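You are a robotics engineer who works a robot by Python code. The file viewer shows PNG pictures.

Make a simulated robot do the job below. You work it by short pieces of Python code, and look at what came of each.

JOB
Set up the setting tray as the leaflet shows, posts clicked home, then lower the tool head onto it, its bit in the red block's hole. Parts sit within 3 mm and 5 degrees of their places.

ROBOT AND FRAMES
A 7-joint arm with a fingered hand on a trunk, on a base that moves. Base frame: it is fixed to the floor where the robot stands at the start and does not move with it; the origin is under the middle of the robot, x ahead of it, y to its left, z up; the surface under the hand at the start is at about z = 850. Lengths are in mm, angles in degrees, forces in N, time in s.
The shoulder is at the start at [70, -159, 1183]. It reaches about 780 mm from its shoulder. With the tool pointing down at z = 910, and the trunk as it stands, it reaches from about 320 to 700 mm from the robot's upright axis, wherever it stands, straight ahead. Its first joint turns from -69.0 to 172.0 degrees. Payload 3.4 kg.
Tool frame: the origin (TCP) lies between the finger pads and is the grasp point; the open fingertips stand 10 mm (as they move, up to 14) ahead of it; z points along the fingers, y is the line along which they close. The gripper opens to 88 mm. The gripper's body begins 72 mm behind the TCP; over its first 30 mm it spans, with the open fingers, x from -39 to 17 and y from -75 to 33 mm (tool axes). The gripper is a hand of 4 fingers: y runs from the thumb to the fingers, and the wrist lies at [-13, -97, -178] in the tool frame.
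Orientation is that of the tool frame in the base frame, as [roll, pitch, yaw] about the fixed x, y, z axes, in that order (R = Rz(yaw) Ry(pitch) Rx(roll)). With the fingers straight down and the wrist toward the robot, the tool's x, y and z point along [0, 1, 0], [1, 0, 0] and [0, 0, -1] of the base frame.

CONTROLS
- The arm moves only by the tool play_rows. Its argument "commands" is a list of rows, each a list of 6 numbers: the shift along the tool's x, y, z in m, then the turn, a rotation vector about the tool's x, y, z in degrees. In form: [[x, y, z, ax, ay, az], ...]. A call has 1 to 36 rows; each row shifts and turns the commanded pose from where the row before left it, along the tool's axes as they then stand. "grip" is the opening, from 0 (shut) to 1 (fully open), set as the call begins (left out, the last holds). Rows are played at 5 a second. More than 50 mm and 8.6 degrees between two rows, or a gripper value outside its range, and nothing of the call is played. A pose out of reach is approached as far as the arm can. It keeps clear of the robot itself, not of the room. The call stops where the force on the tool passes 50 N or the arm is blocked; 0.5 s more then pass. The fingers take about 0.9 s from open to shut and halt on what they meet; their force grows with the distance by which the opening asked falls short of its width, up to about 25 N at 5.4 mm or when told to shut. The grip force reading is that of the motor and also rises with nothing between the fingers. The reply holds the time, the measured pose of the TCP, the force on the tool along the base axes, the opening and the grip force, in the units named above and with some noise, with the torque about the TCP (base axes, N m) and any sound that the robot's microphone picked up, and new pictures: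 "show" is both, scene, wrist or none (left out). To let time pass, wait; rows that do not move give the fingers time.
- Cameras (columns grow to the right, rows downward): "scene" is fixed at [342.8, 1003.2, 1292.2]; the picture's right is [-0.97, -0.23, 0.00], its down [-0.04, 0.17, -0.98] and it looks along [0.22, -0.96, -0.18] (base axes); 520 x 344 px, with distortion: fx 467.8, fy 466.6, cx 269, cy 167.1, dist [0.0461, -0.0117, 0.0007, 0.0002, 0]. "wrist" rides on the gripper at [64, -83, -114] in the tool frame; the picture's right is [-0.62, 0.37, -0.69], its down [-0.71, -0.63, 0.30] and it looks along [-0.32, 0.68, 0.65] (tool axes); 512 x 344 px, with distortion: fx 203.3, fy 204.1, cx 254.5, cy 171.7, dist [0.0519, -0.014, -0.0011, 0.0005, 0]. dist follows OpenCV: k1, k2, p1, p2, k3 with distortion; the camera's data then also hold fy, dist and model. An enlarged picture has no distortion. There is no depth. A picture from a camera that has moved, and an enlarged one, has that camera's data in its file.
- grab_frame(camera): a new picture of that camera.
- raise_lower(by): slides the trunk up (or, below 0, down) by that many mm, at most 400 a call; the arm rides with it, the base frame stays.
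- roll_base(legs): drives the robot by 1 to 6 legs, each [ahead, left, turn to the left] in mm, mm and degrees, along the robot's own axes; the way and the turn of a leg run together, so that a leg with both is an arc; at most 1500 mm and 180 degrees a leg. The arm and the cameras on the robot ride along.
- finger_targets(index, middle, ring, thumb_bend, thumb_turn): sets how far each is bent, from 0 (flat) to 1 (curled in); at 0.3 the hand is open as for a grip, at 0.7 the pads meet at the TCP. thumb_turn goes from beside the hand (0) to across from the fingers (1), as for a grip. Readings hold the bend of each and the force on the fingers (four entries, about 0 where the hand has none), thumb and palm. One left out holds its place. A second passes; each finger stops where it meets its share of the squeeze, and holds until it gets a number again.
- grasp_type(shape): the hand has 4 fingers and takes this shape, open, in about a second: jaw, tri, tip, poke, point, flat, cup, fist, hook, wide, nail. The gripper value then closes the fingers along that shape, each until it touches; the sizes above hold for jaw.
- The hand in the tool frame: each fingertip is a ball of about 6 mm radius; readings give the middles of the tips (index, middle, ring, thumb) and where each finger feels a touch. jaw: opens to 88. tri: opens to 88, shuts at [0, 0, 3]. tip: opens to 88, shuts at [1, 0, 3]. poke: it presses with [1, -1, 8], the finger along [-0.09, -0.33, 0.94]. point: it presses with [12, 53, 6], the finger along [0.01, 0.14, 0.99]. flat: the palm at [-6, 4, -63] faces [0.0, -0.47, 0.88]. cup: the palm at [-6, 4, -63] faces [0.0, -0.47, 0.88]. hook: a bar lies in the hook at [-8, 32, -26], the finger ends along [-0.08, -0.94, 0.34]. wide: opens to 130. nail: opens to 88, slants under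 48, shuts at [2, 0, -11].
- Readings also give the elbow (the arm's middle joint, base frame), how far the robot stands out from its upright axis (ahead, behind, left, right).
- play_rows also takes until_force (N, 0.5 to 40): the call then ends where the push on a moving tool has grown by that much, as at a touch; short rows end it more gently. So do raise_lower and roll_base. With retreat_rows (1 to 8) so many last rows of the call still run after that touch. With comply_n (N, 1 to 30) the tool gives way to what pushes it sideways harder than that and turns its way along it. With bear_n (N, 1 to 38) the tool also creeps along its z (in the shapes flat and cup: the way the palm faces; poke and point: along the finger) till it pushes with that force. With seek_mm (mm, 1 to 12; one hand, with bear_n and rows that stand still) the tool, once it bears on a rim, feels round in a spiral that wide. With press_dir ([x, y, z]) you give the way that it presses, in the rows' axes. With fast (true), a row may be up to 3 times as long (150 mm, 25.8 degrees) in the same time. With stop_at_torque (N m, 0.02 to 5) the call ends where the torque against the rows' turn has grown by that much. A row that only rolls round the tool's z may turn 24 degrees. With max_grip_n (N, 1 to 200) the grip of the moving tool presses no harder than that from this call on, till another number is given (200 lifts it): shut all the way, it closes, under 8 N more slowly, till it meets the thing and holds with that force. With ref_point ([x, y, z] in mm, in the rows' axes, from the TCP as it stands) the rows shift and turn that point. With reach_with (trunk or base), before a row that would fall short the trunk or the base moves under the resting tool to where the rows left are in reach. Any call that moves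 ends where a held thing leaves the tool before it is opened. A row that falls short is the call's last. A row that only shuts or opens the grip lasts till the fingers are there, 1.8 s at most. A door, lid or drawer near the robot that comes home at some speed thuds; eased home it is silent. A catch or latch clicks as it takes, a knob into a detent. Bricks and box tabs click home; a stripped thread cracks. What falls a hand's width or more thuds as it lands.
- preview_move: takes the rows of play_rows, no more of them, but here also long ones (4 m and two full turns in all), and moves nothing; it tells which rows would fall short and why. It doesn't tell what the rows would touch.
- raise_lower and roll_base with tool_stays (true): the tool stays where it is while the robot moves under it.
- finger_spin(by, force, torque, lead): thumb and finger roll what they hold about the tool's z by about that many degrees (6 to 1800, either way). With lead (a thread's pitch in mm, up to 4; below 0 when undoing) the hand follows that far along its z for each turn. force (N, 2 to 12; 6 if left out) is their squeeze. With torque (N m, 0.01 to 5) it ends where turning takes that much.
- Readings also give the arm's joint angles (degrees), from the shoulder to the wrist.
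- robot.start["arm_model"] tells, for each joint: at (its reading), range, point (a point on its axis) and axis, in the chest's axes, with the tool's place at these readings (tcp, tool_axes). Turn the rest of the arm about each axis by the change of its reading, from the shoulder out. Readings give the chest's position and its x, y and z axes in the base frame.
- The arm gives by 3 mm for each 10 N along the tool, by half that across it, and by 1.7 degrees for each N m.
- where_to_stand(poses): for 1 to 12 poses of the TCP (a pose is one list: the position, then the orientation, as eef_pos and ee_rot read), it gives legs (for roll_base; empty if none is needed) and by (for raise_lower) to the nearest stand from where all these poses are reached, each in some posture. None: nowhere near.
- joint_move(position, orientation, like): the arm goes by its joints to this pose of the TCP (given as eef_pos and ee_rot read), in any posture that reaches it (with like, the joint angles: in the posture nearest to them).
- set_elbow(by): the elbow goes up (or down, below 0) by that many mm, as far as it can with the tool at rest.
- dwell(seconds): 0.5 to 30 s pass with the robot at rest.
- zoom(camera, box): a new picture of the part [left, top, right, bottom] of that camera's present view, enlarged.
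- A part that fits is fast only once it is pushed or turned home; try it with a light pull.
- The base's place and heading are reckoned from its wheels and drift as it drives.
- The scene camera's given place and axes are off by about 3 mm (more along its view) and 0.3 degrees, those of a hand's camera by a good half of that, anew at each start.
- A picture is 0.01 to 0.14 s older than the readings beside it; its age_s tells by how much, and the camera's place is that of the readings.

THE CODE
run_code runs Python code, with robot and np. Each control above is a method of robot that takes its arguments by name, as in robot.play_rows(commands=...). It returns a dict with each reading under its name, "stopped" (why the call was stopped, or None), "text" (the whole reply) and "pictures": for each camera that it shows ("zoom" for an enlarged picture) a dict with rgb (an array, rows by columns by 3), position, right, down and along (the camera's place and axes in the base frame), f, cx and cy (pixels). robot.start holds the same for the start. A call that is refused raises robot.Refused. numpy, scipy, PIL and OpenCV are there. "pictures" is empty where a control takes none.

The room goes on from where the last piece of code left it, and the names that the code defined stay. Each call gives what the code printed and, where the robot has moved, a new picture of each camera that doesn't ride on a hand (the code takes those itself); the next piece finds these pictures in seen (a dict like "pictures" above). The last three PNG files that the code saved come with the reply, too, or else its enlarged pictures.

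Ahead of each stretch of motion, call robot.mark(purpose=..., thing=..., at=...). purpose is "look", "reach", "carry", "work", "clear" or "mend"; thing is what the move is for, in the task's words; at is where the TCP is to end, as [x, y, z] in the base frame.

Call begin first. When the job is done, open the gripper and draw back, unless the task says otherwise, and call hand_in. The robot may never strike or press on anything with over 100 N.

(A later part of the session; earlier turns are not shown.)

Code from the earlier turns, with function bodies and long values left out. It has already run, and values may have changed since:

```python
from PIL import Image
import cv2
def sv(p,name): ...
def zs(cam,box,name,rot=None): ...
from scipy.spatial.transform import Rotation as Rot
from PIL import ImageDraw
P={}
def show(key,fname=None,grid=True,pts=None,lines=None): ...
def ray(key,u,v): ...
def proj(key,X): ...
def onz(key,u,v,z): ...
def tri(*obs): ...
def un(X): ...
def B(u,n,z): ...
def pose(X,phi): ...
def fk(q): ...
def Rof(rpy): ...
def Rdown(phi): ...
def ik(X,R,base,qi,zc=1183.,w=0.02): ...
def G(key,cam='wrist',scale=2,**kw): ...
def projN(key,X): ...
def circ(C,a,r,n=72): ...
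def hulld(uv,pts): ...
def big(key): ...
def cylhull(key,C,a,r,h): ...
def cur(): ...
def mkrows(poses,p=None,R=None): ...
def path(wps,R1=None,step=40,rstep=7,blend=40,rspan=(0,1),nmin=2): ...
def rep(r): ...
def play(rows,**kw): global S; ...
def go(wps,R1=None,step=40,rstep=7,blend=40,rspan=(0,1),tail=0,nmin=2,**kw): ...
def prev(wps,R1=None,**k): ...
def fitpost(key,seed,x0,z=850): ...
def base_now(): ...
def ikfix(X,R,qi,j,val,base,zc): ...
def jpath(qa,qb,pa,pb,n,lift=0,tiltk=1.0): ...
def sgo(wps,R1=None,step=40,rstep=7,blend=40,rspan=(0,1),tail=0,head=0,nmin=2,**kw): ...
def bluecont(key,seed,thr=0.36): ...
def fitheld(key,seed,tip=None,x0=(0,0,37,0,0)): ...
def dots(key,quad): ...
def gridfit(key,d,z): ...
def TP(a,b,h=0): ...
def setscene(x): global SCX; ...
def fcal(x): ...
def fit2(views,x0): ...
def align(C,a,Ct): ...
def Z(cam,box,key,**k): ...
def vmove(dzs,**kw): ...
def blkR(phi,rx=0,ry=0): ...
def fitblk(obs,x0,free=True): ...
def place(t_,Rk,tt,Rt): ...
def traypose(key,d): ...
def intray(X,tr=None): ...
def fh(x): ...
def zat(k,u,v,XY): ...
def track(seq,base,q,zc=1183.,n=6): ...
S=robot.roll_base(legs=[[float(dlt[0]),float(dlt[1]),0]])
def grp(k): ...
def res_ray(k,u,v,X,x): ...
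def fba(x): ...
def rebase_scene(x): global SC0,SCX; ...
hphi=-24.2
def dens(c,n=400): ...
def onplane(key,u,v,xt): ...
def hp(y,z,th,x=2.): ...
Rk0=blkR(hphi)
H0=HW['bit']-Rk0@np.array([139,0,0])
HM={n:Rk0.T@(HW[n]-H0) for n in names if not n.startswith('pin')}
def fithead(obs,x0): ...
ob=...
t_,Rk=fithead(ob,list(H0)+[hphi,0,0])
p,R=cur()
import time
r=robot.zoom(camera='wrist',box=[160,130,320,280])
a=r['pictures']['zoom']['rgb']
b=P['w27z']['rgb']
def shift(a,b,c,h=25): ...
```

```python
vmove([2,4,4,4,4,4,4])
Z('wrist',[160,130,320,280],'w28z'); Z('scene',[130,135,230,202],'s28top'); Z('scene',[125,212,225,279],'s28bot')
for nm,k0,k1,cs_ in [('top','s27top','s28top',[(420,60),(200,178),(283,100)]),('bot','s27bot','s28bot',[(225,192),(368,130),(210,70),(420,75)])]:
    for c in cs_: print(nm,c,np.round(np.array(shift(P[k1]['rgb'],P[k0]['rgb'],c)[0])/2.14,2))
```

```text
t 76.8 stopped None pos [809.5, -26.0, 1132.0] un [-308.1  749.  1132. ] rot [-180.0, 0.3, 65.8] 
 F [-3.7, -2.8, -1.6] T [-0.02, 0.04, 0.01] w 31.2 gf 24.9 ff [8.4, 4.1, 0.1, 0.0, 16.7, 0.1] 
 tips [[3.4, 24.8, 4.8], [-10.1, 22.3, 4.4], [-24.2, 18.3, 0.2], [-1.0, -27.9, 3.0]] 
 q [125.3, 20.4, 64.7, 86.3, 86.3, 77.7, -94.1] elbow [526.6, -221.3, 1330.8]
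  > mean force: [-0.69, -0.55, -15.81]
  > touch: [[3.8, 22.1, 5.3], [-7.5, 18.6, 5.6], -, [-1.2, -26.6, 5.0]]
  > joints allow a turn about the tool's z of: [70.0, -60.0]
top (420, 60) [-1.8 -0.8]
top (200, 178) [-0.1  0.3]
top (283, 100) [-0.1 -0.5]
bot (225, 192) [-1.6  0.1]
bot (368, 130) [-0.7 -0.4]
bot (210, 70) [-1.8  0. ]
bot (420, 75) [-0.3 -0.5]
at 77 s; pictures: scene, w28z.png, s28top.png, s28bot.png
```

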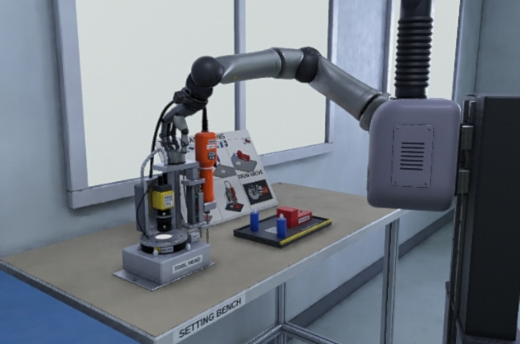

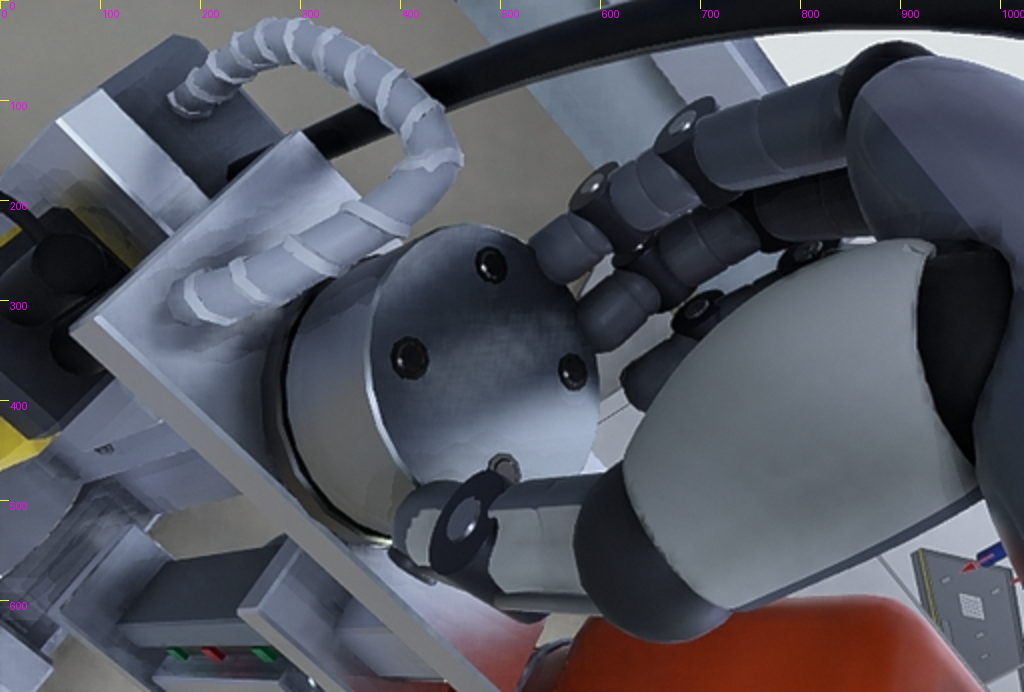

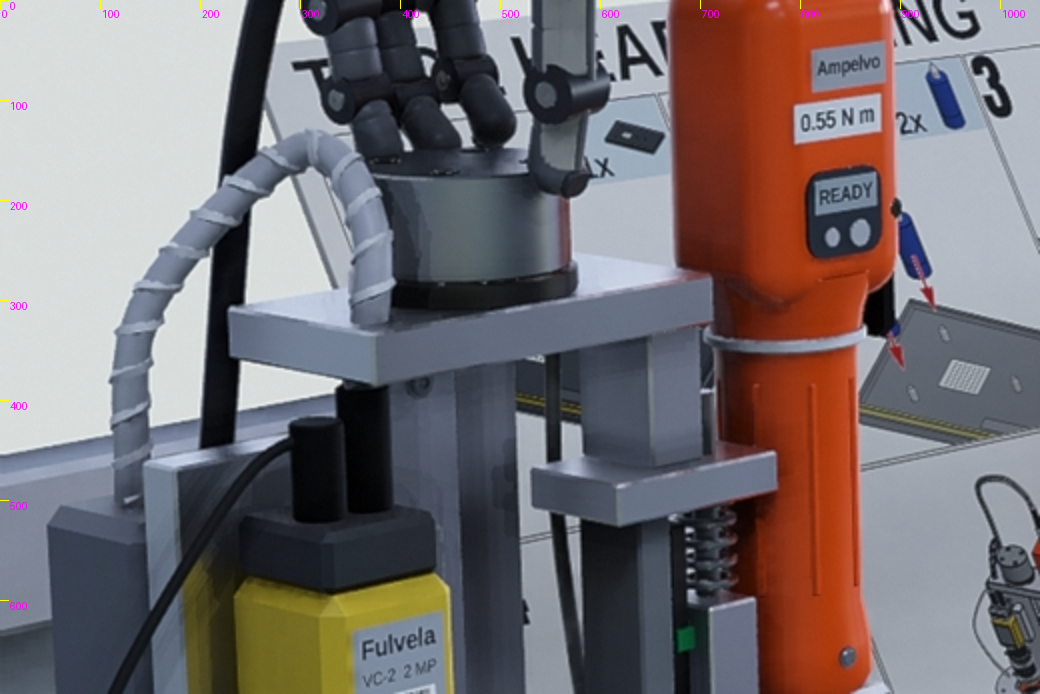

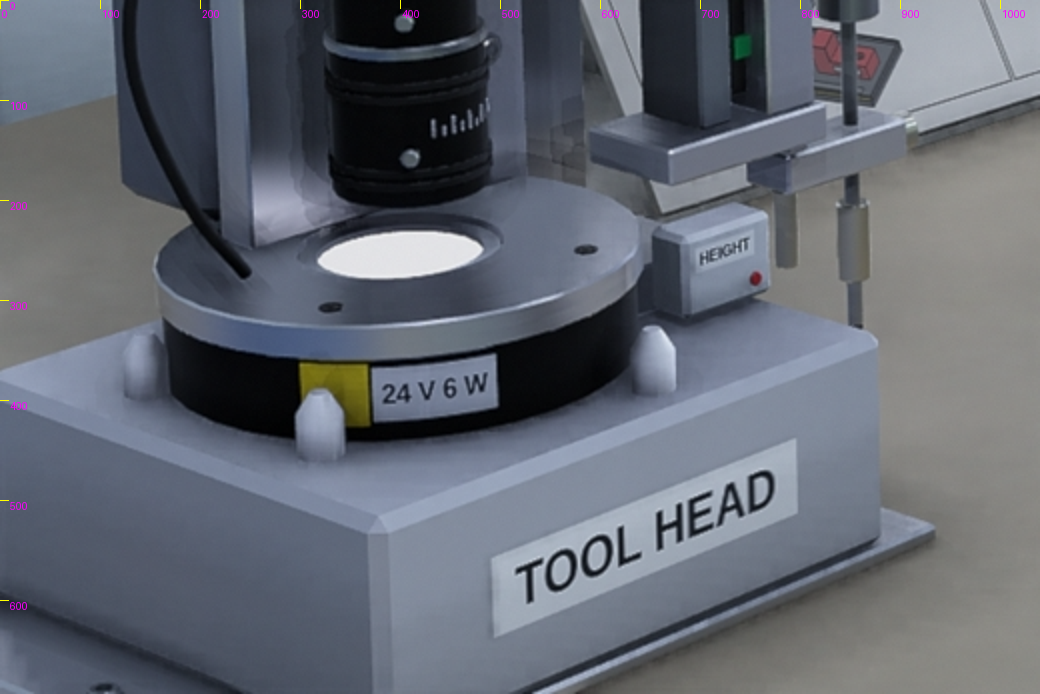

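```python
Z('scene',[140,105,220,185],'s29'); Z('wrist',[170,120,370,290],'w29z'); Z('scene',[160,160,210,200],'s29u')
```

```text
at 77 s; pictures: s29.png, w29z.png, s29u.png
```

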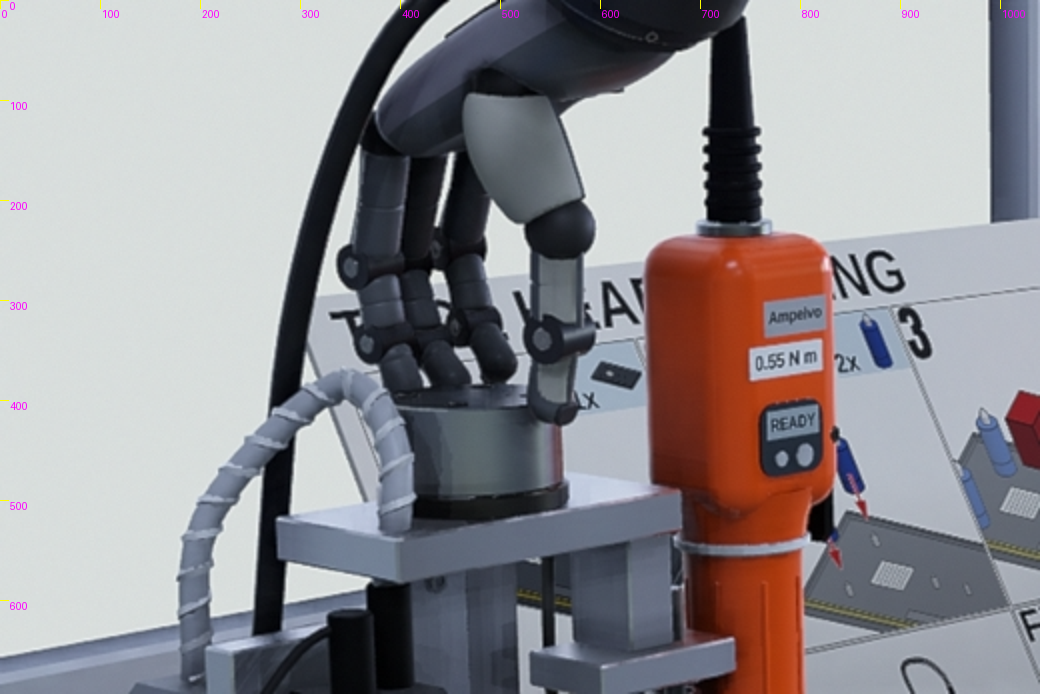

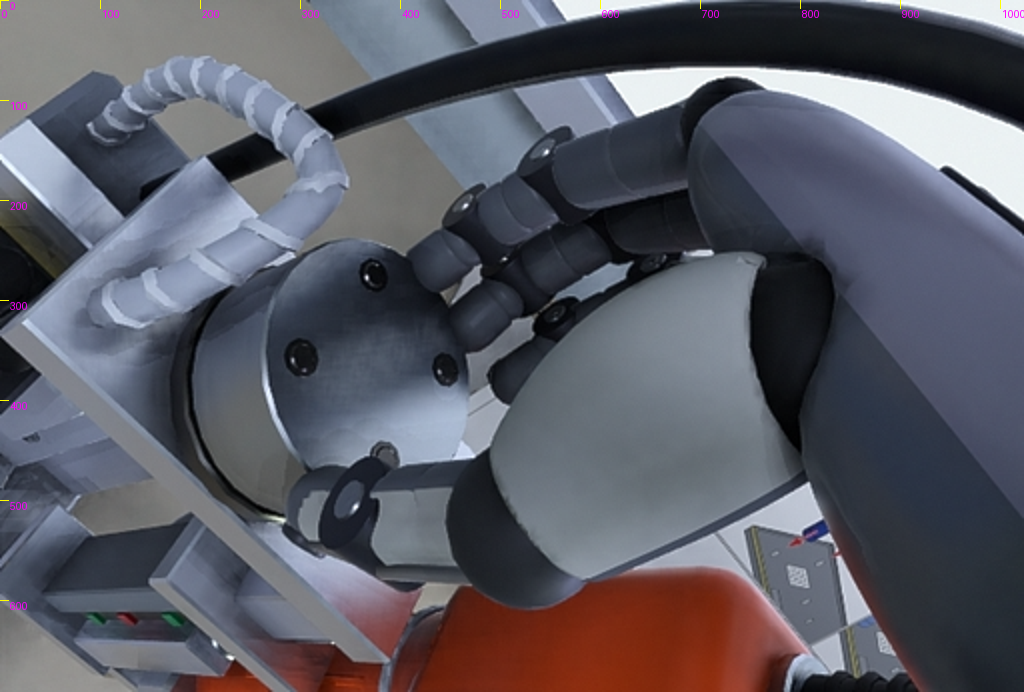

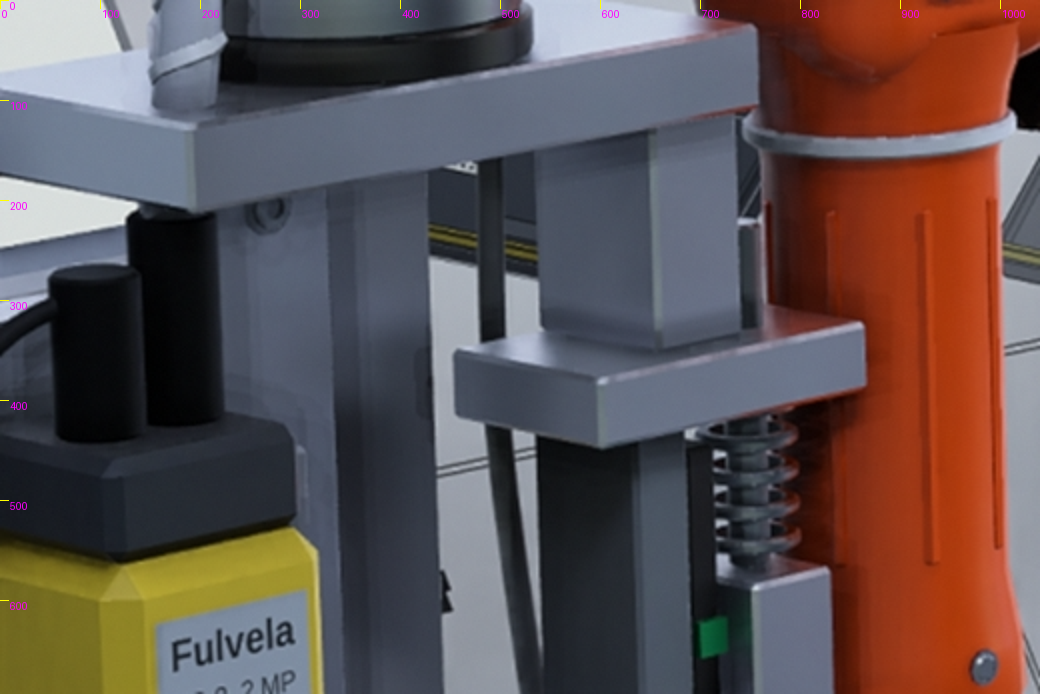

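```python
p,R=cur()
for nm,a,b in [('idx PIP',(544,150),(350,267)),('idx DIP',(464,203),(369,343)),('idx tip',(436,260),(402,377)),('mid tip',(480,322),(448,370)),('ring tip',(520,380),(497,362)),('ring DIP',(555,315),(458,325)),('th IP',(348,498),(542,339)),('th tip',(325,505),(551,402)),('th MCP',(520,530),(559,230)),('idx MCP',(722,115),(385,132)),('flA',(301,358),(448,403))]:
    X,e=tri(('w29z',)+a,('s29',)+b); print(nm,R.T@(X-p),e)
def crop(key,box,name,k=2,gain=True):
    im=big(key)[box[1]:box[3],box[0]:box[2]]
    if gain: lo,hi=np.percentile(im,[15,92]); im=np.clip((im-lo)/(hi-lo),0,1)*255
    I=Image.fromarray(im.astype(np.uint8)).resize((im.shape[1]*k,im.shape[0]*k),Image.BICUBIC); d=ImageDraw.Draw(I)
    for x in range((box[0]//50+1)*50,box[2],50): d.text(((x-box[0])*k,0),'|'+str(x),fill=(255,0,255))
    for y in range((box[1]//50+1)*50,box[3],50): d.text((0,(y-box[1])*k-5),'-'+str(y),fill=(255,0,255))
    I.save(name)
crop('w24bot',(520,40,1024,500),'a.png'); crop('w24top',(100,380,600,692),'b.png'); crop('sh_top',(340,330,720,694),'c.png')
```

```text
idx PIP [  9.6  40.3 -28.7] [0.93, 0.93]
idx DIP [ 7.7 36.4 -7.6] [1.33, 1.33]
idx tip [ 1.9 29.6  2.2] [1.03, 1.03]
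mid tip [-13.9  27.5   2. ] [0.3, 0.3]
ring tip [-28.9  24.    1.1] [0.35, 0.35]
ring DIP [-23.2  34.   -9.3] [0.81, 0.81]
th IP [  3.4 -29.6 -13.3] [0.68, 0.68]
th tip [ -4.2 -24.    5.2] [0.81, 0.81]
th MCP [ -3.1 -31.7 -42.4] [0.11, 0.11]
idx MCP [  8.7  25.4 -67.3] [1.62, 1.62]
flA [15.1 -6.3  4.8] [0.47, 0.47]
at 77 s; pictures: a.png, b.png, c.png
```

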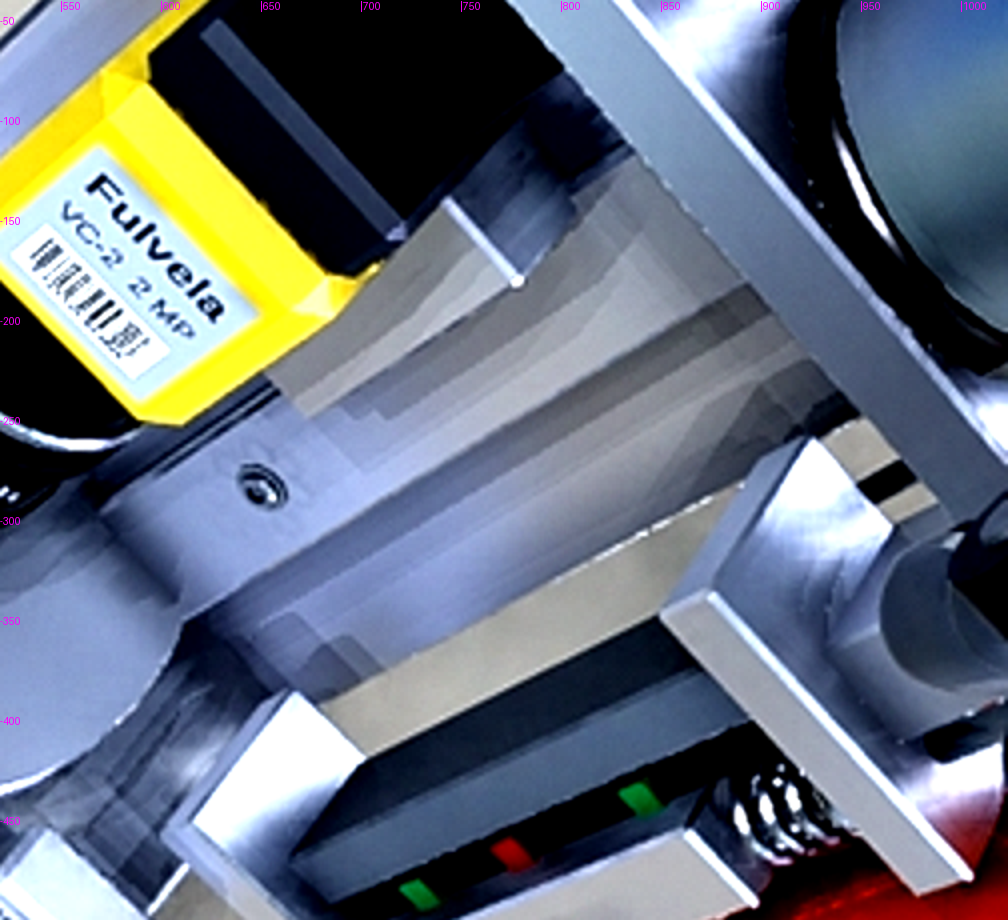

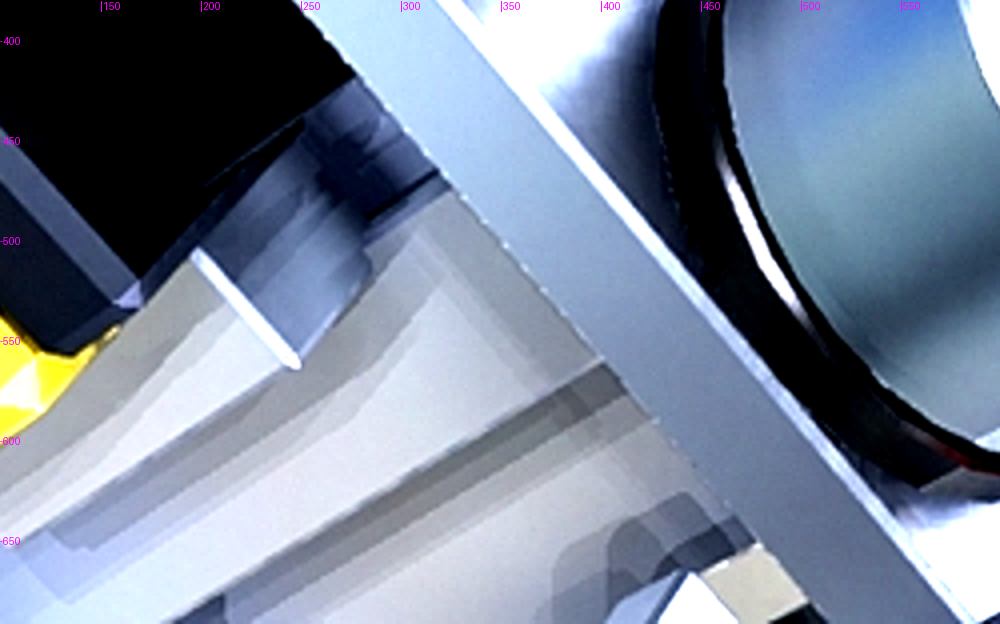

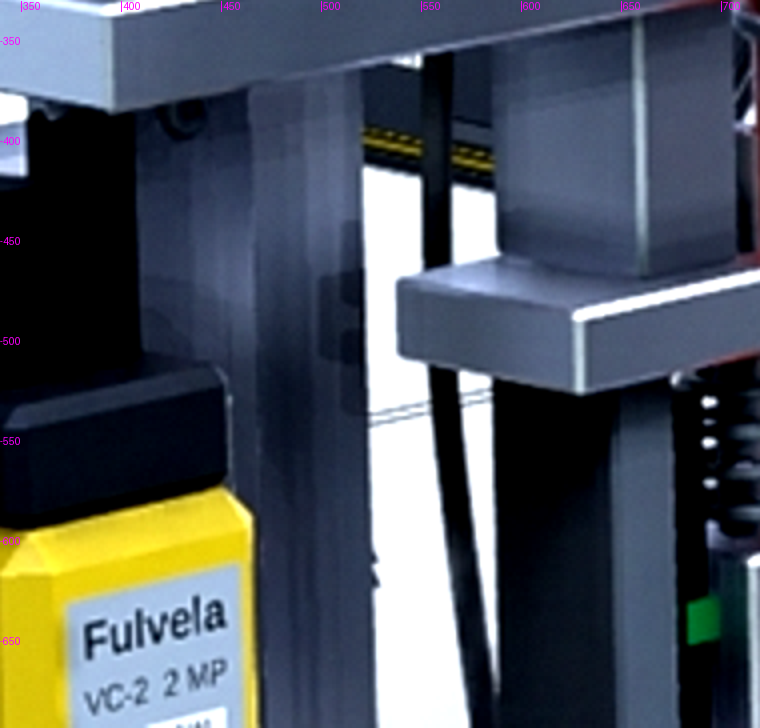

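```python
def inH(X): return Rk0.T@(X-H0)
def vline(o1,o2):
    (a,d1),(b,d2)=ray(*o1),ray(*o2); t=np.linalg.solve(np.c_[d1[:2],-d2[:2]],(b-a)[:2]); return inH(a+t[0]*d1),inH(b+t[1]*d2)
print('L1',vline(('w24bot',800,238),('sh_top',465,450)),vline(('w24bot',612,349),('sh_top',467,650)))
print('L2',vline(('w24bot',870,287),('sh_top',521,450)))
print('slide plate NL',inH(tri(('w24bot',874,337),('sh_top',630,486))[0]),'FL',inH(tri(('w24bot',923,259),('sh_top',539,470))[0]),'NR',inH(tri(('w24bot',1002,478),('sh_top',779,453))[0]))
def onH(key,u,v,ax,val):
    o,d=ray(key,u,v); o=inH(o); d=Rk0.T@d; return o+d*(val-o[ax])/d[ax]
for yv in (-8,-5,0): print('slide col edge',onH('sh_top',660,400,1,yv),onH('sh_top',706,400,1,yv))
print('plate bottom',onH('sh_top',396,387,1,-11.7))
for yv in (39,47,55): print('black bit',onH('sh_top',526,616,1,yv))
print('junction top',onH('sh_top',145,503,1,55), 'camera connector',vline(('w24top',200,450),('sh_top',385,480)))
```

```text
L1 (array([ 52.5,  19.7, 113.7]), array([ 52.5,  19.7, 152.5])) (array([52.2, 20.8, 19.5]), array([ 52.2,  20.8, 104.4]))
L2 (array([ 76. ,  26.6, 113.8]), array([ 76. ,  26.6, 147.9]))
slide plate NL [ 71.6 -15.2 145.4] FL [ 71.8  15.6 145. ] NR [119.5 -16.2 145.6]
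slide col edge [ 88.5  -8.  162.3] [103.5  -8.  160. ]
slide col edge [ 91.4  -5.  161.5] [106.4  -5.  159.2]
slide col edge [ 96.2   0.  160.2] [111.3   0.  157.8]
plate bottom [  5.3 -11.7 178.5]
black bit [ 87.3  39.  103.2]
black bit [ 94.6  47.  100.6]
black bit [101.8  55.   98. ]
junction top [-12.   55.  146.1] camera connector (array([ 13.8,   3. , 147.9]), array([ 13.8,   3. , 154.1]))
at 77 s; pictures: none, as the robot has not moved
```

```python
R00=Rof(robot.start['ee_rot']); c00=P['w0']; CAMT={a:R00.T@c00[a] for a in ('right','down','along')}; CAMT['position']=np.array([64.,-83,-114])
def tray_(key,u,v,xt):
    pk=P[key]; o,d=ray(key,u,v); c=np.array([d@pk['right'],d@pk['down'],d@pk['along']]); dt=c[0]*CAMT['right']+c[1]*CAMT['down']+c[2]*CAMT['along']; ot=CAMT['position']
    return (ot+dt*(xt-ot[0])/dt[0])[1:]
st=[('w14z',(13.2,2.7),(752,67),(633,155),(-16.6,2.2),(540,453)),('w29z',(24.8,4),(544,150),(464,203),(-27.9,3),(348,498)),('w12z',(28.9,3.4),(733,27),(622,95),(-28.7,2.1),(441,547)),('w18z',(45.9,3.3),(694,158),(620,187),(-46,3),(427,617)),('w25z',(49.3,2.1),(692,111),(625,136),(-50.1,.4),(416,604))]
for xi,xt in [(13,9),(14,10),(12,8)]:
    print(xi,xt)
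    for k,tip,pip,dip,tt,ip in st:
        a=tray_(k,*pip,xi); b=tray_(k,*dip,xi); c=tray_(k,*ip,xt)
        print(' ',k,'PIP',a,'DIP',b,'tip',tip,'L',round(np.linalg.norm(a-b),1),round(np.linalg.norm(b-tip),1),'| IP',c,'tip',tt,'L',round(np.linalg.norm(c-tt),1),'slope',round(np.degrees(np.arctan2(*(tt-c)))))
```

```text
13 9
  w14z PIP [ 28.1 -27.4] DIP [ 18.2 -11. ] tip (13.2, 2.7) L 19.2 14.6 | IP [-26.9 -18.8] tip (-16.6, 2.2) L 23.4 slope 26
  w29z PIP [ 32.  -31.2] DIP [ 25.2 -14.4] tip (24.8, 4) L 18.1 18.4 | IP [-35.9 -20.1] tip (-27.9, 3) L 24.5 slope 19
  w12z PIP [ 34.6 -31.1] DIP [ 29.6 -13.7] tip (28.9, 3.4) L 18.2 17.1 | IP [-37.7 -20. ] tip (-28.7, 2.1) L 23.9 slope 22
  w18z PIP [ 34.4 -32.3] DIP [ 36.4 -15.1] tip (45.9, 3.3) L 17.3 20.7 | IP [-43.  -18.8] tip (-46, 3) L 22.0 slope -8
  w25z PIP [ 35.1 -31.6] DIP [ 37.6 -15.8] tip (49.3, 2.1) L 16.0 21.4 | IP [-46.9 -20. ] tip (-50.1, 0.4) L 20.6 slope -9
14 10
  w14z PIP [ 25.9 -29.1] DIP [ 16.3 -13. ] tip (13.2, 2.7) L 18.8 16.0 | IP [-27.9 -20.6] tip (-16.6, 2.2) L 25.4 slope 26
  w29z PIP [ 29.7 -32.8] DIP [ 23.1 -16.4] tip (24.8, 4) L 17.7 20.4 | IP [-36.8 -21.9] tip (-27.9, 3) L 26.4 slope 20
  w12z PIP [ 32.3 -32.8] DIP [ 27.3 -15.6] tip (28.9, 3.4) L 17.8 19.1 | IP [-38.6 -21.7] tip (-28.7, 2.1) L 25.8 slope 22
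  w18z PIP [ 32.1 -33.9] DIP [ 34.1 -17.1] tip (45.9, 3.3) L 17.0 23.5 | IP [-43.7 -20.5] tip (-46, 3) L 23.6 slope -6
  w25z PIP [ 32.8 -33.2] DIP [ 35.2 -17.7] tip (49.3, 2.1) L 15.7 24.3 | IP [-47.6 -21.7] tip (-50.1, 0.4) L 22.2 slope -6
12 8
  w14z PIP [ 30.2 -25.7] DIP [20.2 -9. ] tip (13.2, 2.7) L 19.5 13.6 | IP [-25.8 -17.1] tip (-16.6, 2.2) L 21.4 slope 26
  w29z PIP [ 34.2 -29.5] DIP [ 27.3 -12.5] tip (24.8, 4) L 18.4 16.6 | IP [-35.1 -18.4] tip (-27.9, 3) L 22.6 slope 18
  w12z PIP [ 36.9 -29.5] DIP [ 31.8 -11.7] tip (28.9, 3.4) L 18.5 15.4 | IP [-36.9 -18.3] tip (-28.7, 2.1) L 22.0 slope 22
  w18z PIP [ 36.7 -30.7] DIP [ 38.8 -13.2] tip (45.9, 3.3) L 17.7 18.0 | IP [-42.2 -17.1] tip (-46, 3) L 20.4 slope -11
  w25z PIP [ 37.4 -30. ] DIP [ 39.9 -13.8] tip (49.3, 2.1) L 16.3 18.5 | IP [-46.3 -18.3] tip (-50.1, 0.4) L 19.1 slope -12
at 77 s; pictures: none, as the robot has not moved
```

```python
def side(key,pos,rot,ptsl):
    p=np.array(pos)+[-0.8,-7.9,-1]; R=Rof(rot); out={}
    for nm,(u,v,xt) in ptsl.items():
        o,d=ray(key,u,v); ot=R.T@(o-p); dt=R.T@d; out[nm]=(ot+dt*(xt-ot[0])/dt[0])[1:]
    print(key,{k:v for k,v in out.items()}); return out
side('s14',[595.0,-220.2,920.4],[179.9,0.2,86.0],dict(PIP=(367,168,14),DIP=(401,268,14),tip=(443,321,6),IP=(634,252,9),ttip=(600,320,1),tMCP=(673,112,1)))
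side('s2',[612.6,-719.8,941.5],[179.9,-0.1,68.0],dict(MCP=(458,180,8),PIP=(417,272,15),DIP=(418,329,15),tip=(432,360,7),IP=(608,335,9),ttip=(604,380,0),tMCP=(612,257,0),palm=(505,192,8),meta=(545,180,0)))
side('s7',[675.2,-272.3,913.0],[173.8,-3.1,78.1],dict(PIP=(275,172,16),DIP=(281,271,16),IP=(478,280,10),ttip=(455,348,2),tMCP=(556,160,1)))
side('s21',[585.6,-354.8,899.0],[-179.5,4.2,66.9],dict(DIP=(350,75,13),IP=(657,194,9),ttip=(660,263,0),tMCP=(667,58,0)))
side('s10',[669.9,-291.4,959.3],[173.6,-3.1,78.0],dict(DIP=(268,6,15),tip=(279,63,7),IP=(622,62,9),ttip=(615,138,0)))
side('s9',[680.4,-279.8,900.4],[173.6,-2.9,77.4],dict(MCP=(305,35,8),PIP=(299,221,16),tMCP=(507,200,0)));
```

```text
s14 {'PIP': array([ 28.1, -28.1]), 'DIP': array([20.9, -8.3]), 'tip': array([14.4,  4.4]), 'IP': array([-25.4, -14.4]), 'ttip': array([-16.6,   2.7]), 'tMCP': array([-30.9, -41.2])}
s2 {'MCP': array([ 22.4, -66.9]), 'PIP': array([ 35.2, -31.8]), 'DIP': array([ 34.4, -10.2]), 'tip': array([32.9,  2.7]), 'IP': array([-43.6, -16.2]), 'ttip': array([-37.3,   2.8]), 'tMCP': array([-39.3, -43.4]), 'palm': array([  2. , -64.5]), 'meta': array([-10.3, -69.1])}
s7 {'PIP': array([ 26.3, -29.3]), 'DIP': array([22.1, -8.8]), 'IP': array([-20.1, -15.5]), 'ttip': array([-13.4,   2.5]), 'tMCP': array([-30.2, -41.9])}
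s21 {'DIP': array([ 37.8, -32.6]), 'IP': array([-38.8, -16.3]), 'ttip': array([-33.3,   3.1]), 'tMCP': array([-36.6, -44. ])}
s10 {'DIP': array([ 37.7, -11.8]), 'tip': array([37.3,  2. ]), 'IP': array([-42. , -16.1]), 'ttip': array([-39. ,   2.5])}
s9 {'MCP': array([ 25.4, -68.5]), 'PIP': array([ 17.4, -31.1]), 'tMCP': array([-22.2, -41.9])}
at 77 s; pictures: none, as the robot has not moved
```

```python
qn=np.array(S['joint angles']); base,zc=base_now(); print(base,zc,un(np.r_[base[:2],0]))
def Rp_(th,phi=-24.5): return Rdown(phi)@Rot.from_euler('x',-th,degrees=True).as_matrix()
g0=H0+Rk0@np.array([50,13,192]); g1=TP(46,13,51.7+192)
def track2(seq,base,q,zc,n=6):
    for (X0,t0),(X1,t1) in zip(seq[:-1],seq[1:]):
        for t in np.linspace(0,1,n+1)[1:]:
            q,e,js=ik(X0+(X1-X0)*t,Rp_(t0+(t1-t0)*t),base,q,zc)
        print('   ',un(X1),q,round(e,1),'elbow',un(js[3]))
    return q
p,R=cur()
for du,dn,dz in [(0,0,0),(0,0,-150),(0,-130,0),(60,-150,0),(0,-90,-80)]:
    b=np.r_[base[:2],0]+B(du,dn,0); print(du,dn,dz); bb=(b[0],b[1],base[2]); q=qn.copy()
    for t in np.linspace(0,1,6)[1:]: q,e,js=ik(p,R,(base[0]+(b[0]-base[0])*t,base[1]+(b[1]-base[1])*t,base[2]),q,zc+dz*t)
    print('    here',q,round(e,1))
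    track2([(p,0),(g0,32),(g0+[0,0,70],32),((g0+g1)/2+[0,0,65],32),(g1+[0,0,60],32),(g1,32)],bb,q,zc+dz)
```

```text
(240.7, 17.5, np.float64(-1.0715204676575936)) 1186.1 [-114.6  212.4    0. ]
0 0 0
    here [125.4  21.   64.6  86.9  86.4  77.7 -94.1] 0.0
    [-308.2  748.7 1097.5] [126.6  15.2  52.6 107.7  51.4  83.3 -58.8] 0.0 elbow [ -38.3  569.  1337.1]
    [-308.2  748.7 1167.5] [133.4  17.7  57.1 105.4  58.2  82.8 -68.4] 0.0 elbow [ -19.8  552.5 1363.7]
    [-127.7  722.1 1166.8] [152.1  55.8  43.7 138.7  48.1  83.6 -76. ] 0.0 elbow [ 168.8  513.5 1330.7]
    [  52.8  695.5 1166.1] [  79.1  117.6  122.3  144.    54.4   60.1 -115.4] 20.0 elbow [ 284.4  342.2 1222.4]
    [  52.8  695.5 1106.1] [ 19.9 146.4 139.8 144.    7.   32.7 -45.3] 34.2 elbow [ 183.4  351.3 1403.9]
0 0 -150
    here [ 133.8   13.9   72.    63.8   95.8   90.3 -113.2] 0.0
    [-308.2  748.7 1097.5] [139.7  18.6  61.7  98.8  65.7  82.6 -80.2] 0.0 elbow [  -8.   532.9 1236.4]
    [-308.2  748.7 1167.5] [143.5  17.5  65.4  89.2  71.2  83.2 -91.5] 0.0 elbow [  -8.3  517.6 1250.5]
    [-127.7  722.1 1166.8] [158.8  53.4  61.4 120.4  68.7  86.6 -99.6] 0.0 elbow [ 166.5  491.7 1206.3]
    [  52.8  695.5 1166.1] [ 170.    91.7   67.8  128.7   66.6   96.2 -133.5] 0.0 elbow [ 258.   458.4 1053.1]
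    [  52.8  695.5 1106.1] [ 166.5  102.8   65.2  138.5   59.5   94.5 -133.2] 0.0 elbow [260.5 447.9 998.7]
0 -130 0
    here [ 112.2    9.5   65.7   43.2   89.    71.3 -122.9] 0.0
    [-308.2  748.7 1097.5] [116.9  15.9  50.8  79.9  47.3  65.6 -73.8] 0.0 elbow [ -43.2  460.3 1295.1]
    [-308.2  748.7 1167.5] [123.   16.6  54.2  77.6  54.4  66.  -83.3] 0.0 elbow [ -35.9  448.4 1322.1]
    [-127.7  722.1 1166.8] [139.9  51.5  43.9 111.4  43.4  65.3 -85.2] 0.0 elbow [ 141.   413.5 1318.8]
    [  52.8  695.5 1166.1] [ 156.1   98.1   43.9  121.7   40.8   65.2 -126.4] 0.0 elbow [ 258.6  325.3 1160.4]
    [  52.8  695.5 1106.1] [ 152.   103.3   38.3  123.9   30.6   60.1 -121.9] 0.0 elbow [ 260.6  312.1 1135.1]
60 -150 0
    here [ 104.5   -9.    65.1   11.4   93.4   69.5 -134.8] 23.7
    [-308.2  748.7 1097.5] [113.5  -0.5  43.2  57.1  60.7  57.2 -78.7] 0.0 elbow [ -58.8  420.3 1278.8]
    [-308.2  748.7 1167.5] [118.8   0.1  47.1  54.   66.9  58.5 -89.1] 0.0 elbow [ -53.5  411.5 1304.3]
    [-127.7  722.1 1166.8] [140.3  32.1  36.4 100.1  51.5  58.1 -75.9] 0.0 elbow [ 120.1  399.  1361.3]
    [  52.8  695.5 1166.1] [170.   70.4  15.4 118.3  41.4  55.8 -98.5] 0.0 elbow [ 287.9  329.1 1281.6]
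    [  52.8  695.5 1106.1] [162.1  73.7  14.  120.4  28.9  55.4 -90. ] 0.0 elbow [ 289.8  338.6 1259.7]
0 -90 -80
    here [ 121.6   10.4   68.2   48.1   91.8   79.9 -122.3] 0.0
    [-308.2  748.7 1097.5] [127.4  18.   55.1  87.1  55.4  71.6 -79.7] 0.0 elbow [ -25.   479.4 1259.7]
    [-308.2  748.7 1167.5] [132.1  17.4  58.9  80.7  62.2  72.  -90.2] 0.0 elbow [ -23.1  465.4 1279.5]
    [-127.7  722.1 1166.8] [148.6  53.   51.1 113.6  55.3  72.8 -95.5] 0.0 elbow [ 154.3  431.2 1256.5]
    [  52.8  695.5 1166.1] [ 163.6   94.9   52.8  123.4   52.8   77.8 -132.2] 0.0 elbow [ 257.3  370.7 1101. ]
    [  52.8  695.5 1106.1] [ 159.2  103.6   49.1  129.3   43.7   74.4 -130.8] 0.0 elbow [ 259.7  355.9 1058.8]
at 77 s; pictures: none, as the robot has not moved
```

```python
ob=[('w29z','fA',301,358,1),('w29z','fB',373,273,1),('w29z','fC',445,369,1),('w29z','plNL',21,322,1),('w29z','plFL',205,157,1),('s28top','plNL',376,334,.5),('s28bot','sc1',330,307,.5),('s28bot','sc2',586,249,.5),('s28bot','led',755,278,.5),('s28bot','collar',852,205,.5)]
t_,Rk=fithead(ob,list(H0)+[hphi,0,0]); hph=np.degrees(np.arctan2(Rk[1,1],Rk[0,1]))
def gpose(t_,hph,x,y,z,th): return t_+blkR(hph)@np.array([x,y,z]), Rp_(th,hph)
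p,R=cur(); print('tcp in head',blkR(hph).T@(p-t_))
X,Rg=gpose(t_,hph,51,16,204,22)
robot.mark(purpose='mend',thing='tool head',at=[float(v) for v in X])
sgo([X],Rg,step=8,rstep=5,head=2,tail=1,grip=1.0)
r=G('w30')
```

```text
head [820.26, 26.75, 906.55, -26.4, -0.97, -0.37] [ 0.1 -0.3 -0.4  0.5 -0.7 -0.1  1.2  0.2 -0.8  0.6 -0.9 -0.5 -0.2 -0.4
 -0.3 -0.4 -0.1 -0.4  0.  -0.3]
tcp in head [ 52.   13.8 225.5]
10 rows
t 85.3 stopped None pos [812.7, -25.2, 1108.9] un [-310.2  751.6 1108.9] rot [158.0, -0.3, 63.4] 
 F [0.0, 0.5, 0.0] T [0.0, 0.01, 0.03] w 82.9 gf 0.0 ff [0.0, 0.0, 0.0, 0.0, 0.1, 0.0] 
 tips [[5.1, 50.1, 2.0], [-9.7, 50.5, 4.2], [-23.0, 49.7, -0.3], [0.7, -50.1, 1.0]] 
 q [127.9, 16.1, 55.6, 100.6, 64.0, 78.5, -68.4] elbow [528.5, -204.5, 1343.1]
  > joints allow a turn about the tool's z of: [120.0, -70.0]
at 85 s; pictures: scene, w30.png
```

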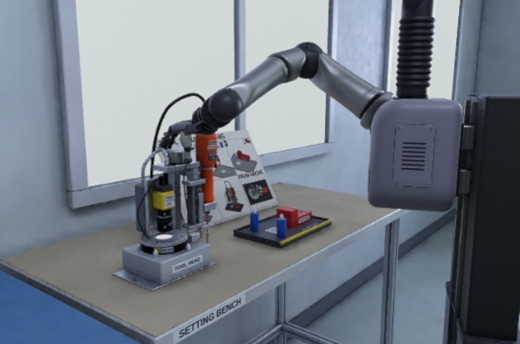

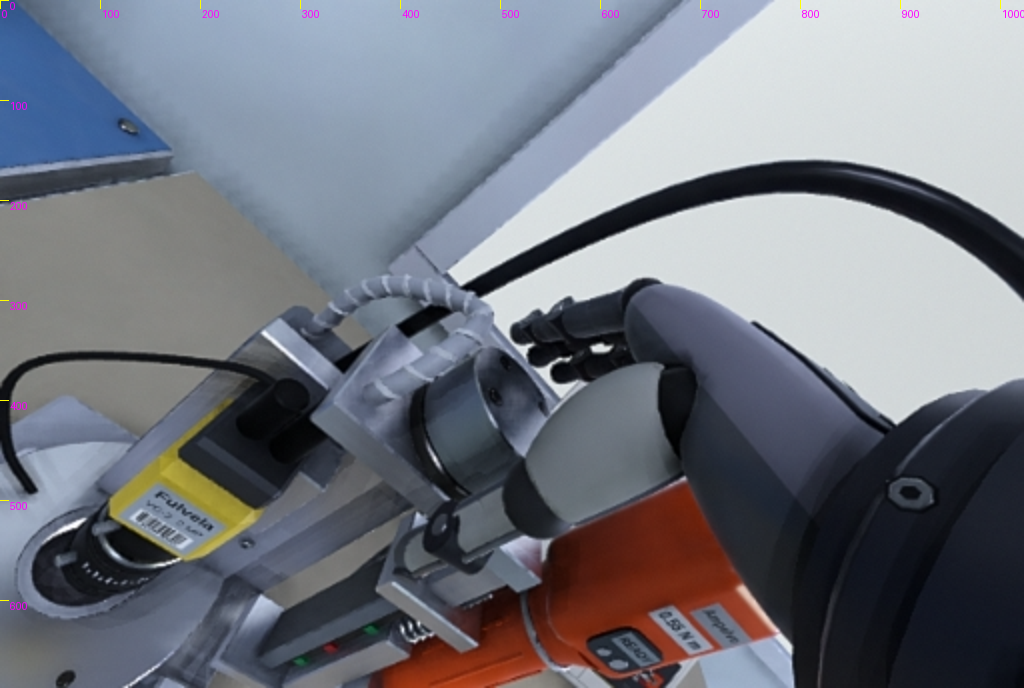

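```python
Z('wrist',[100,130,290,290],'w30a'); Z('wrist',[0,190,200,344],'w30b'); Z('wrist',[30,40,260,160],'w30c'); Z('scene',[125,212,225,279],'s30bot'); Z('scene',[130,135,230,202],'s30top')
d=B(15,-130,0); h=np.radians(S['robot x, y, heading'][2]); leg=[float(d[0]*np.cos(h)+d[1]*np.sin(h)),float(-d[0]*np.sin(h)+d[1]*np.cos(h)),0.]; print(leg)
S30=S
S=robot.roll_base(legs=[leg],tool_stays=True); rep(S); print(S['robot x, y, heading'])
r=G('w31'); Z('wrist',[100,130,290,290],'w31a'); Z('wrist',[0,190,200,344],'w31b'); Z('wrist',[30,40,260,160],'w31c'); Z('scene',[125,212,225,279],'s31bot'); Z('scene',[130,135,230,202],'s31top')
show('w31a'); show('w31b'); show('s31top')
```

```text
[-125.39672274704476, 37.42541815799513, 0.0]
t 88.7 stopped None pos [811.7, -25.8, 1107.9] un [-309.2  750.9 1107.9] rot [158.1, -0.1, 63.3] 
 F [0.6, -0.4, 0.3] T [0.0, -0.02, 0.01] w 82.9 gf 0.0 ff [0.0, 0.0, 0.0, 0.0, 0.0, 0.1] 
 tips [[5.1, 50.1, 2.0], [-9.7, 50.5, 4.2], [-23.0, 49.7, -0.3], [0.7, -50.1, 1.0]] 
 q [116.3, 10.3, 53.2, 65.6, 65.4, 63.1, -88.4] elbow [435.4, -138.0, 1296.1]
[108.9, 56.9, -0.9]
at 89 s; pictures: scene, w31a.png, w31b.png, s31top.png
```

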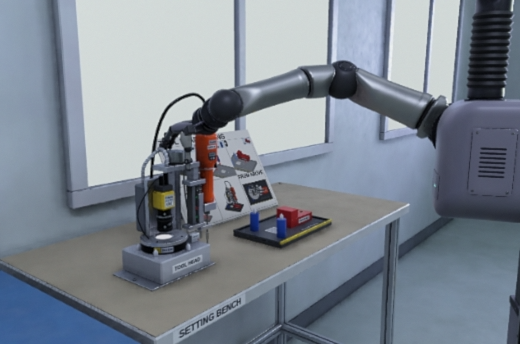

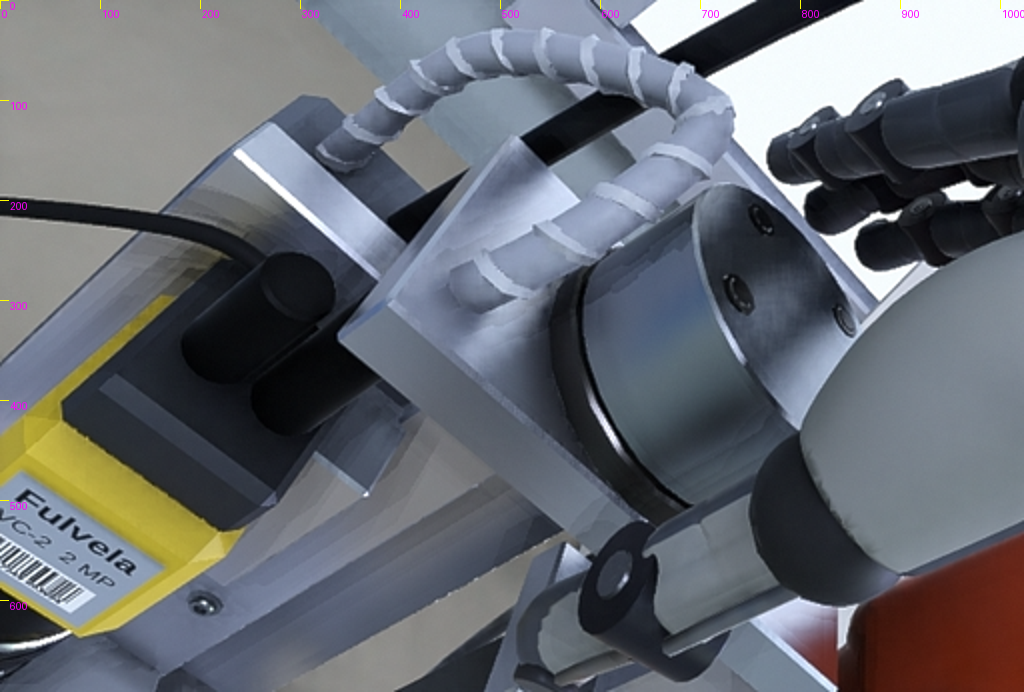

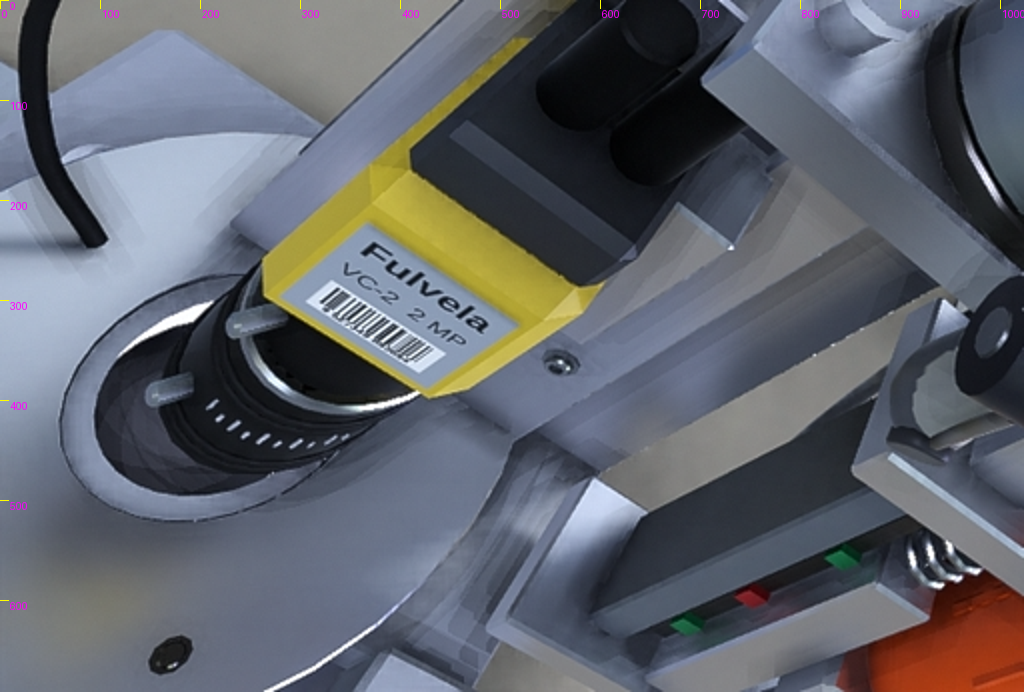

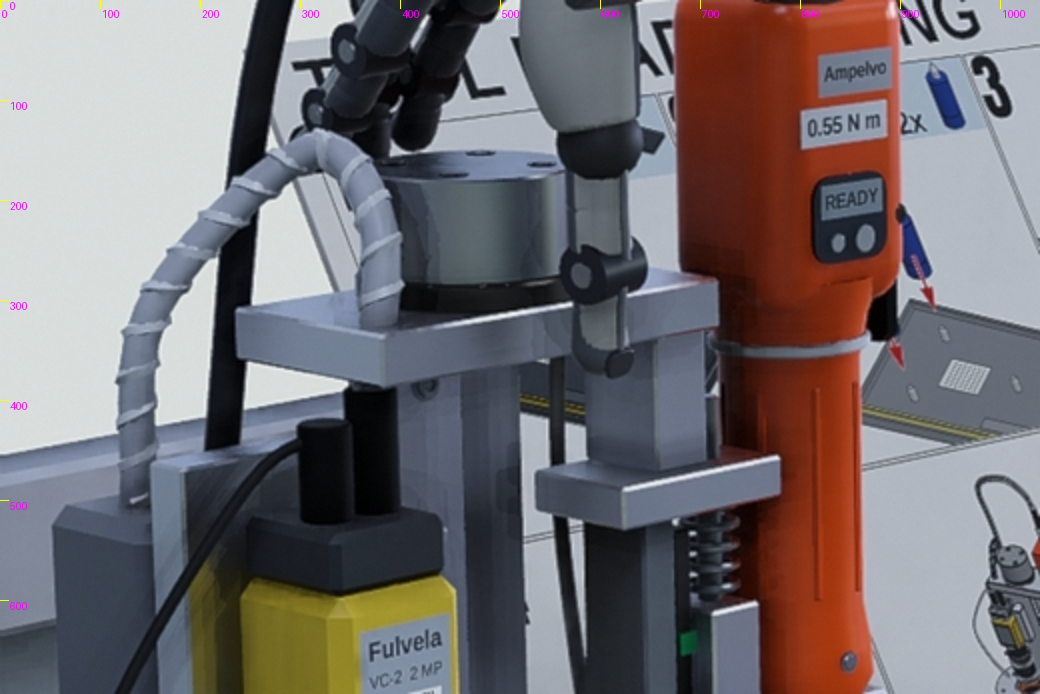

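```python
def trackpts(k0,k1,pts_,win=41):
    a=cv2.cvtColor(big(k0).astype(np.uint8),cv2.COLOR_RGB2GRAY); b=cv2.cvtColor(big(k1).astype(np.uint8),cv2.COLOR_RGB2GRAY)
    b=np.clip((b-b.mean())*a.std()/b.std()+a.mean(),0,255).astype(np.uint8)
    q,st_,er=cv2.calcOpticalFlowPyrLK(a,b,np.float32(pts_).reshape(-1,1,2),None,winSize=(win,win),maxLevel=3); return q[:,0]
HM['slNL']=np.array([71.6,-15.2,145.4]); HM['plNLb']=np.array([5.3,-11.7,178.7])
f31={'w31a':dict(fA=(738,293),fB=(762,219),fC=(844,320),plNL=(388,303),plFL=(513,135)),'w31b':dict(sc2=(170,654),ls1=(153,393),ls2=(234,325))}
ob31=[(k,n,u,v,1) for k in f31 for n,(u,v) in f31[k].items()]
ob30=[]
for k in f31:
    q=trackpts(k,k.replace('31','30'),list(f31[k].values())); print(q-np.array(list(f31[k].values())))
    ob30+=[(k.replace('31','30'),n,u,v,1) for n,(u,v) in zip(f31[k],q)]
t30,R30=fithead(ob30,list(H0)+[hphi,0,0]); t31,R31=fithead(ob31,list(H0)+[hphi,0,0])
obs_=[('s31top','plNL',386,336,1),('s31top','plFL',237,308,1),('s31top','fA',453,175,1),('s31top','fC',481,153,1),('s31top','fD',541,164,1),('s31top','plNR',718,278,0),('s31top','osc',848,661,1),('s31top','slNL',623,488,1)]
obs_=[o for o in obs_ if o[4]]
fithead(ob30+obs_,list(H0)+[hphi,0,0])
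# far landmarks
cs_=cv2.goodFeaturesToTrack(cv2.cvtColor(big('w30c').astype(np.uint8),cv2.COLOR_RGB2GRAY),12,0.02,30)[:,0]; q=trackpts('w30c','w31c',cs_)
for a,b in zip(cs_,q):
    d0=ray('w30c',*a)[1]; d1=ray('w31c',*b)[1]; print(a,b-a,'daz',round(np.degrees(np.arctan2(d1[1],d1[0])-np.arctan2(d0[1],d0[0])),2),'del',round(np.degrees(np.arcsin(d1[2])-np.arcsin(d0[2])),2))
print(P['w30c']['position'],P['w31c']['position']); show('w31c')
```

```text
[[-3.4  5.6]
 [-3.1  4. ]
 [-3.   3.8]
 [-4.2  6.3]
 [-3.3  4.7]]
[[-2.1  6.1]
 [-2.2  6.3]
 [-2.6  6.3]]
head [819.63, 27.6, 906.55, -25.71, -0.12, -0.04] [ 0.   0.  -0.2  0.   0.2  0.1 -0.  -0.  -0.2 -0.2 -0.3 -0.  -0.3  0.2
  0.8 -0.1]
head [820.37, 26.68, 906.31, -25.91, -0.04, -0.06] [ 0.1  0.1 -0.1 -0.   0.2  0.1 -0.  -0.  -0.2 -0.2 -0.3 -0.  -0.2  0.2
  0.8 -0.1]
head [819.93, 27.52, 906.01, -25.76, -0.01, 0.08] [-0.2  0.7 -0.3  0.7 -0.1  0.8 -0.1  0.5 -0.3  0.3 -0.4 -0.1 -0.2  0.2
  0.8  0.  -0.8 -0.5 -0.3  0.  -0.3 -0.4 -0.5 -0.3 -0.1 -0.5 -0.3 -0.2
  0.1 -0.2]
[138. 186.] [ 1.1 -3.9] daz -0.16 del 0.16
[522. 637.] [ 3.6 -4.7] daz -0.14 del 0.36
[435. 645.] [ 3.4 -5.7] daz -0.1 del 0.37
[884. 536.] [ 1.  -3.6] daz -0.02 del 0.25
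[932. 565.] [ 4.  -4.8] daz -0.06 del 0.44
[737. 627.] [ 3.3 -4.8] daz -0.07 del 0.39
[854. 504.] [ 0.8 -2.1] daz -0.09 del 0.18
[791. 571.] [ 2.5 -4.5] daz -0.05 del 0.35
[1022.  689.] [2.1 0.3] daz -0.24 del 0.19
[963. 604.] [ 3.8 -3.7] daz -0.1 del 0.4
[1022.  462.] [ 0.1 -3. ] daz -0.0 del 0.18
[485. 690.] [ 6.6 -2.7] daz -0.38 del 0.38
[ 734.3   84.7 1185.6] [ 734.4   84.3 1184.4]
at 89 s; pictures: w31c.png
```

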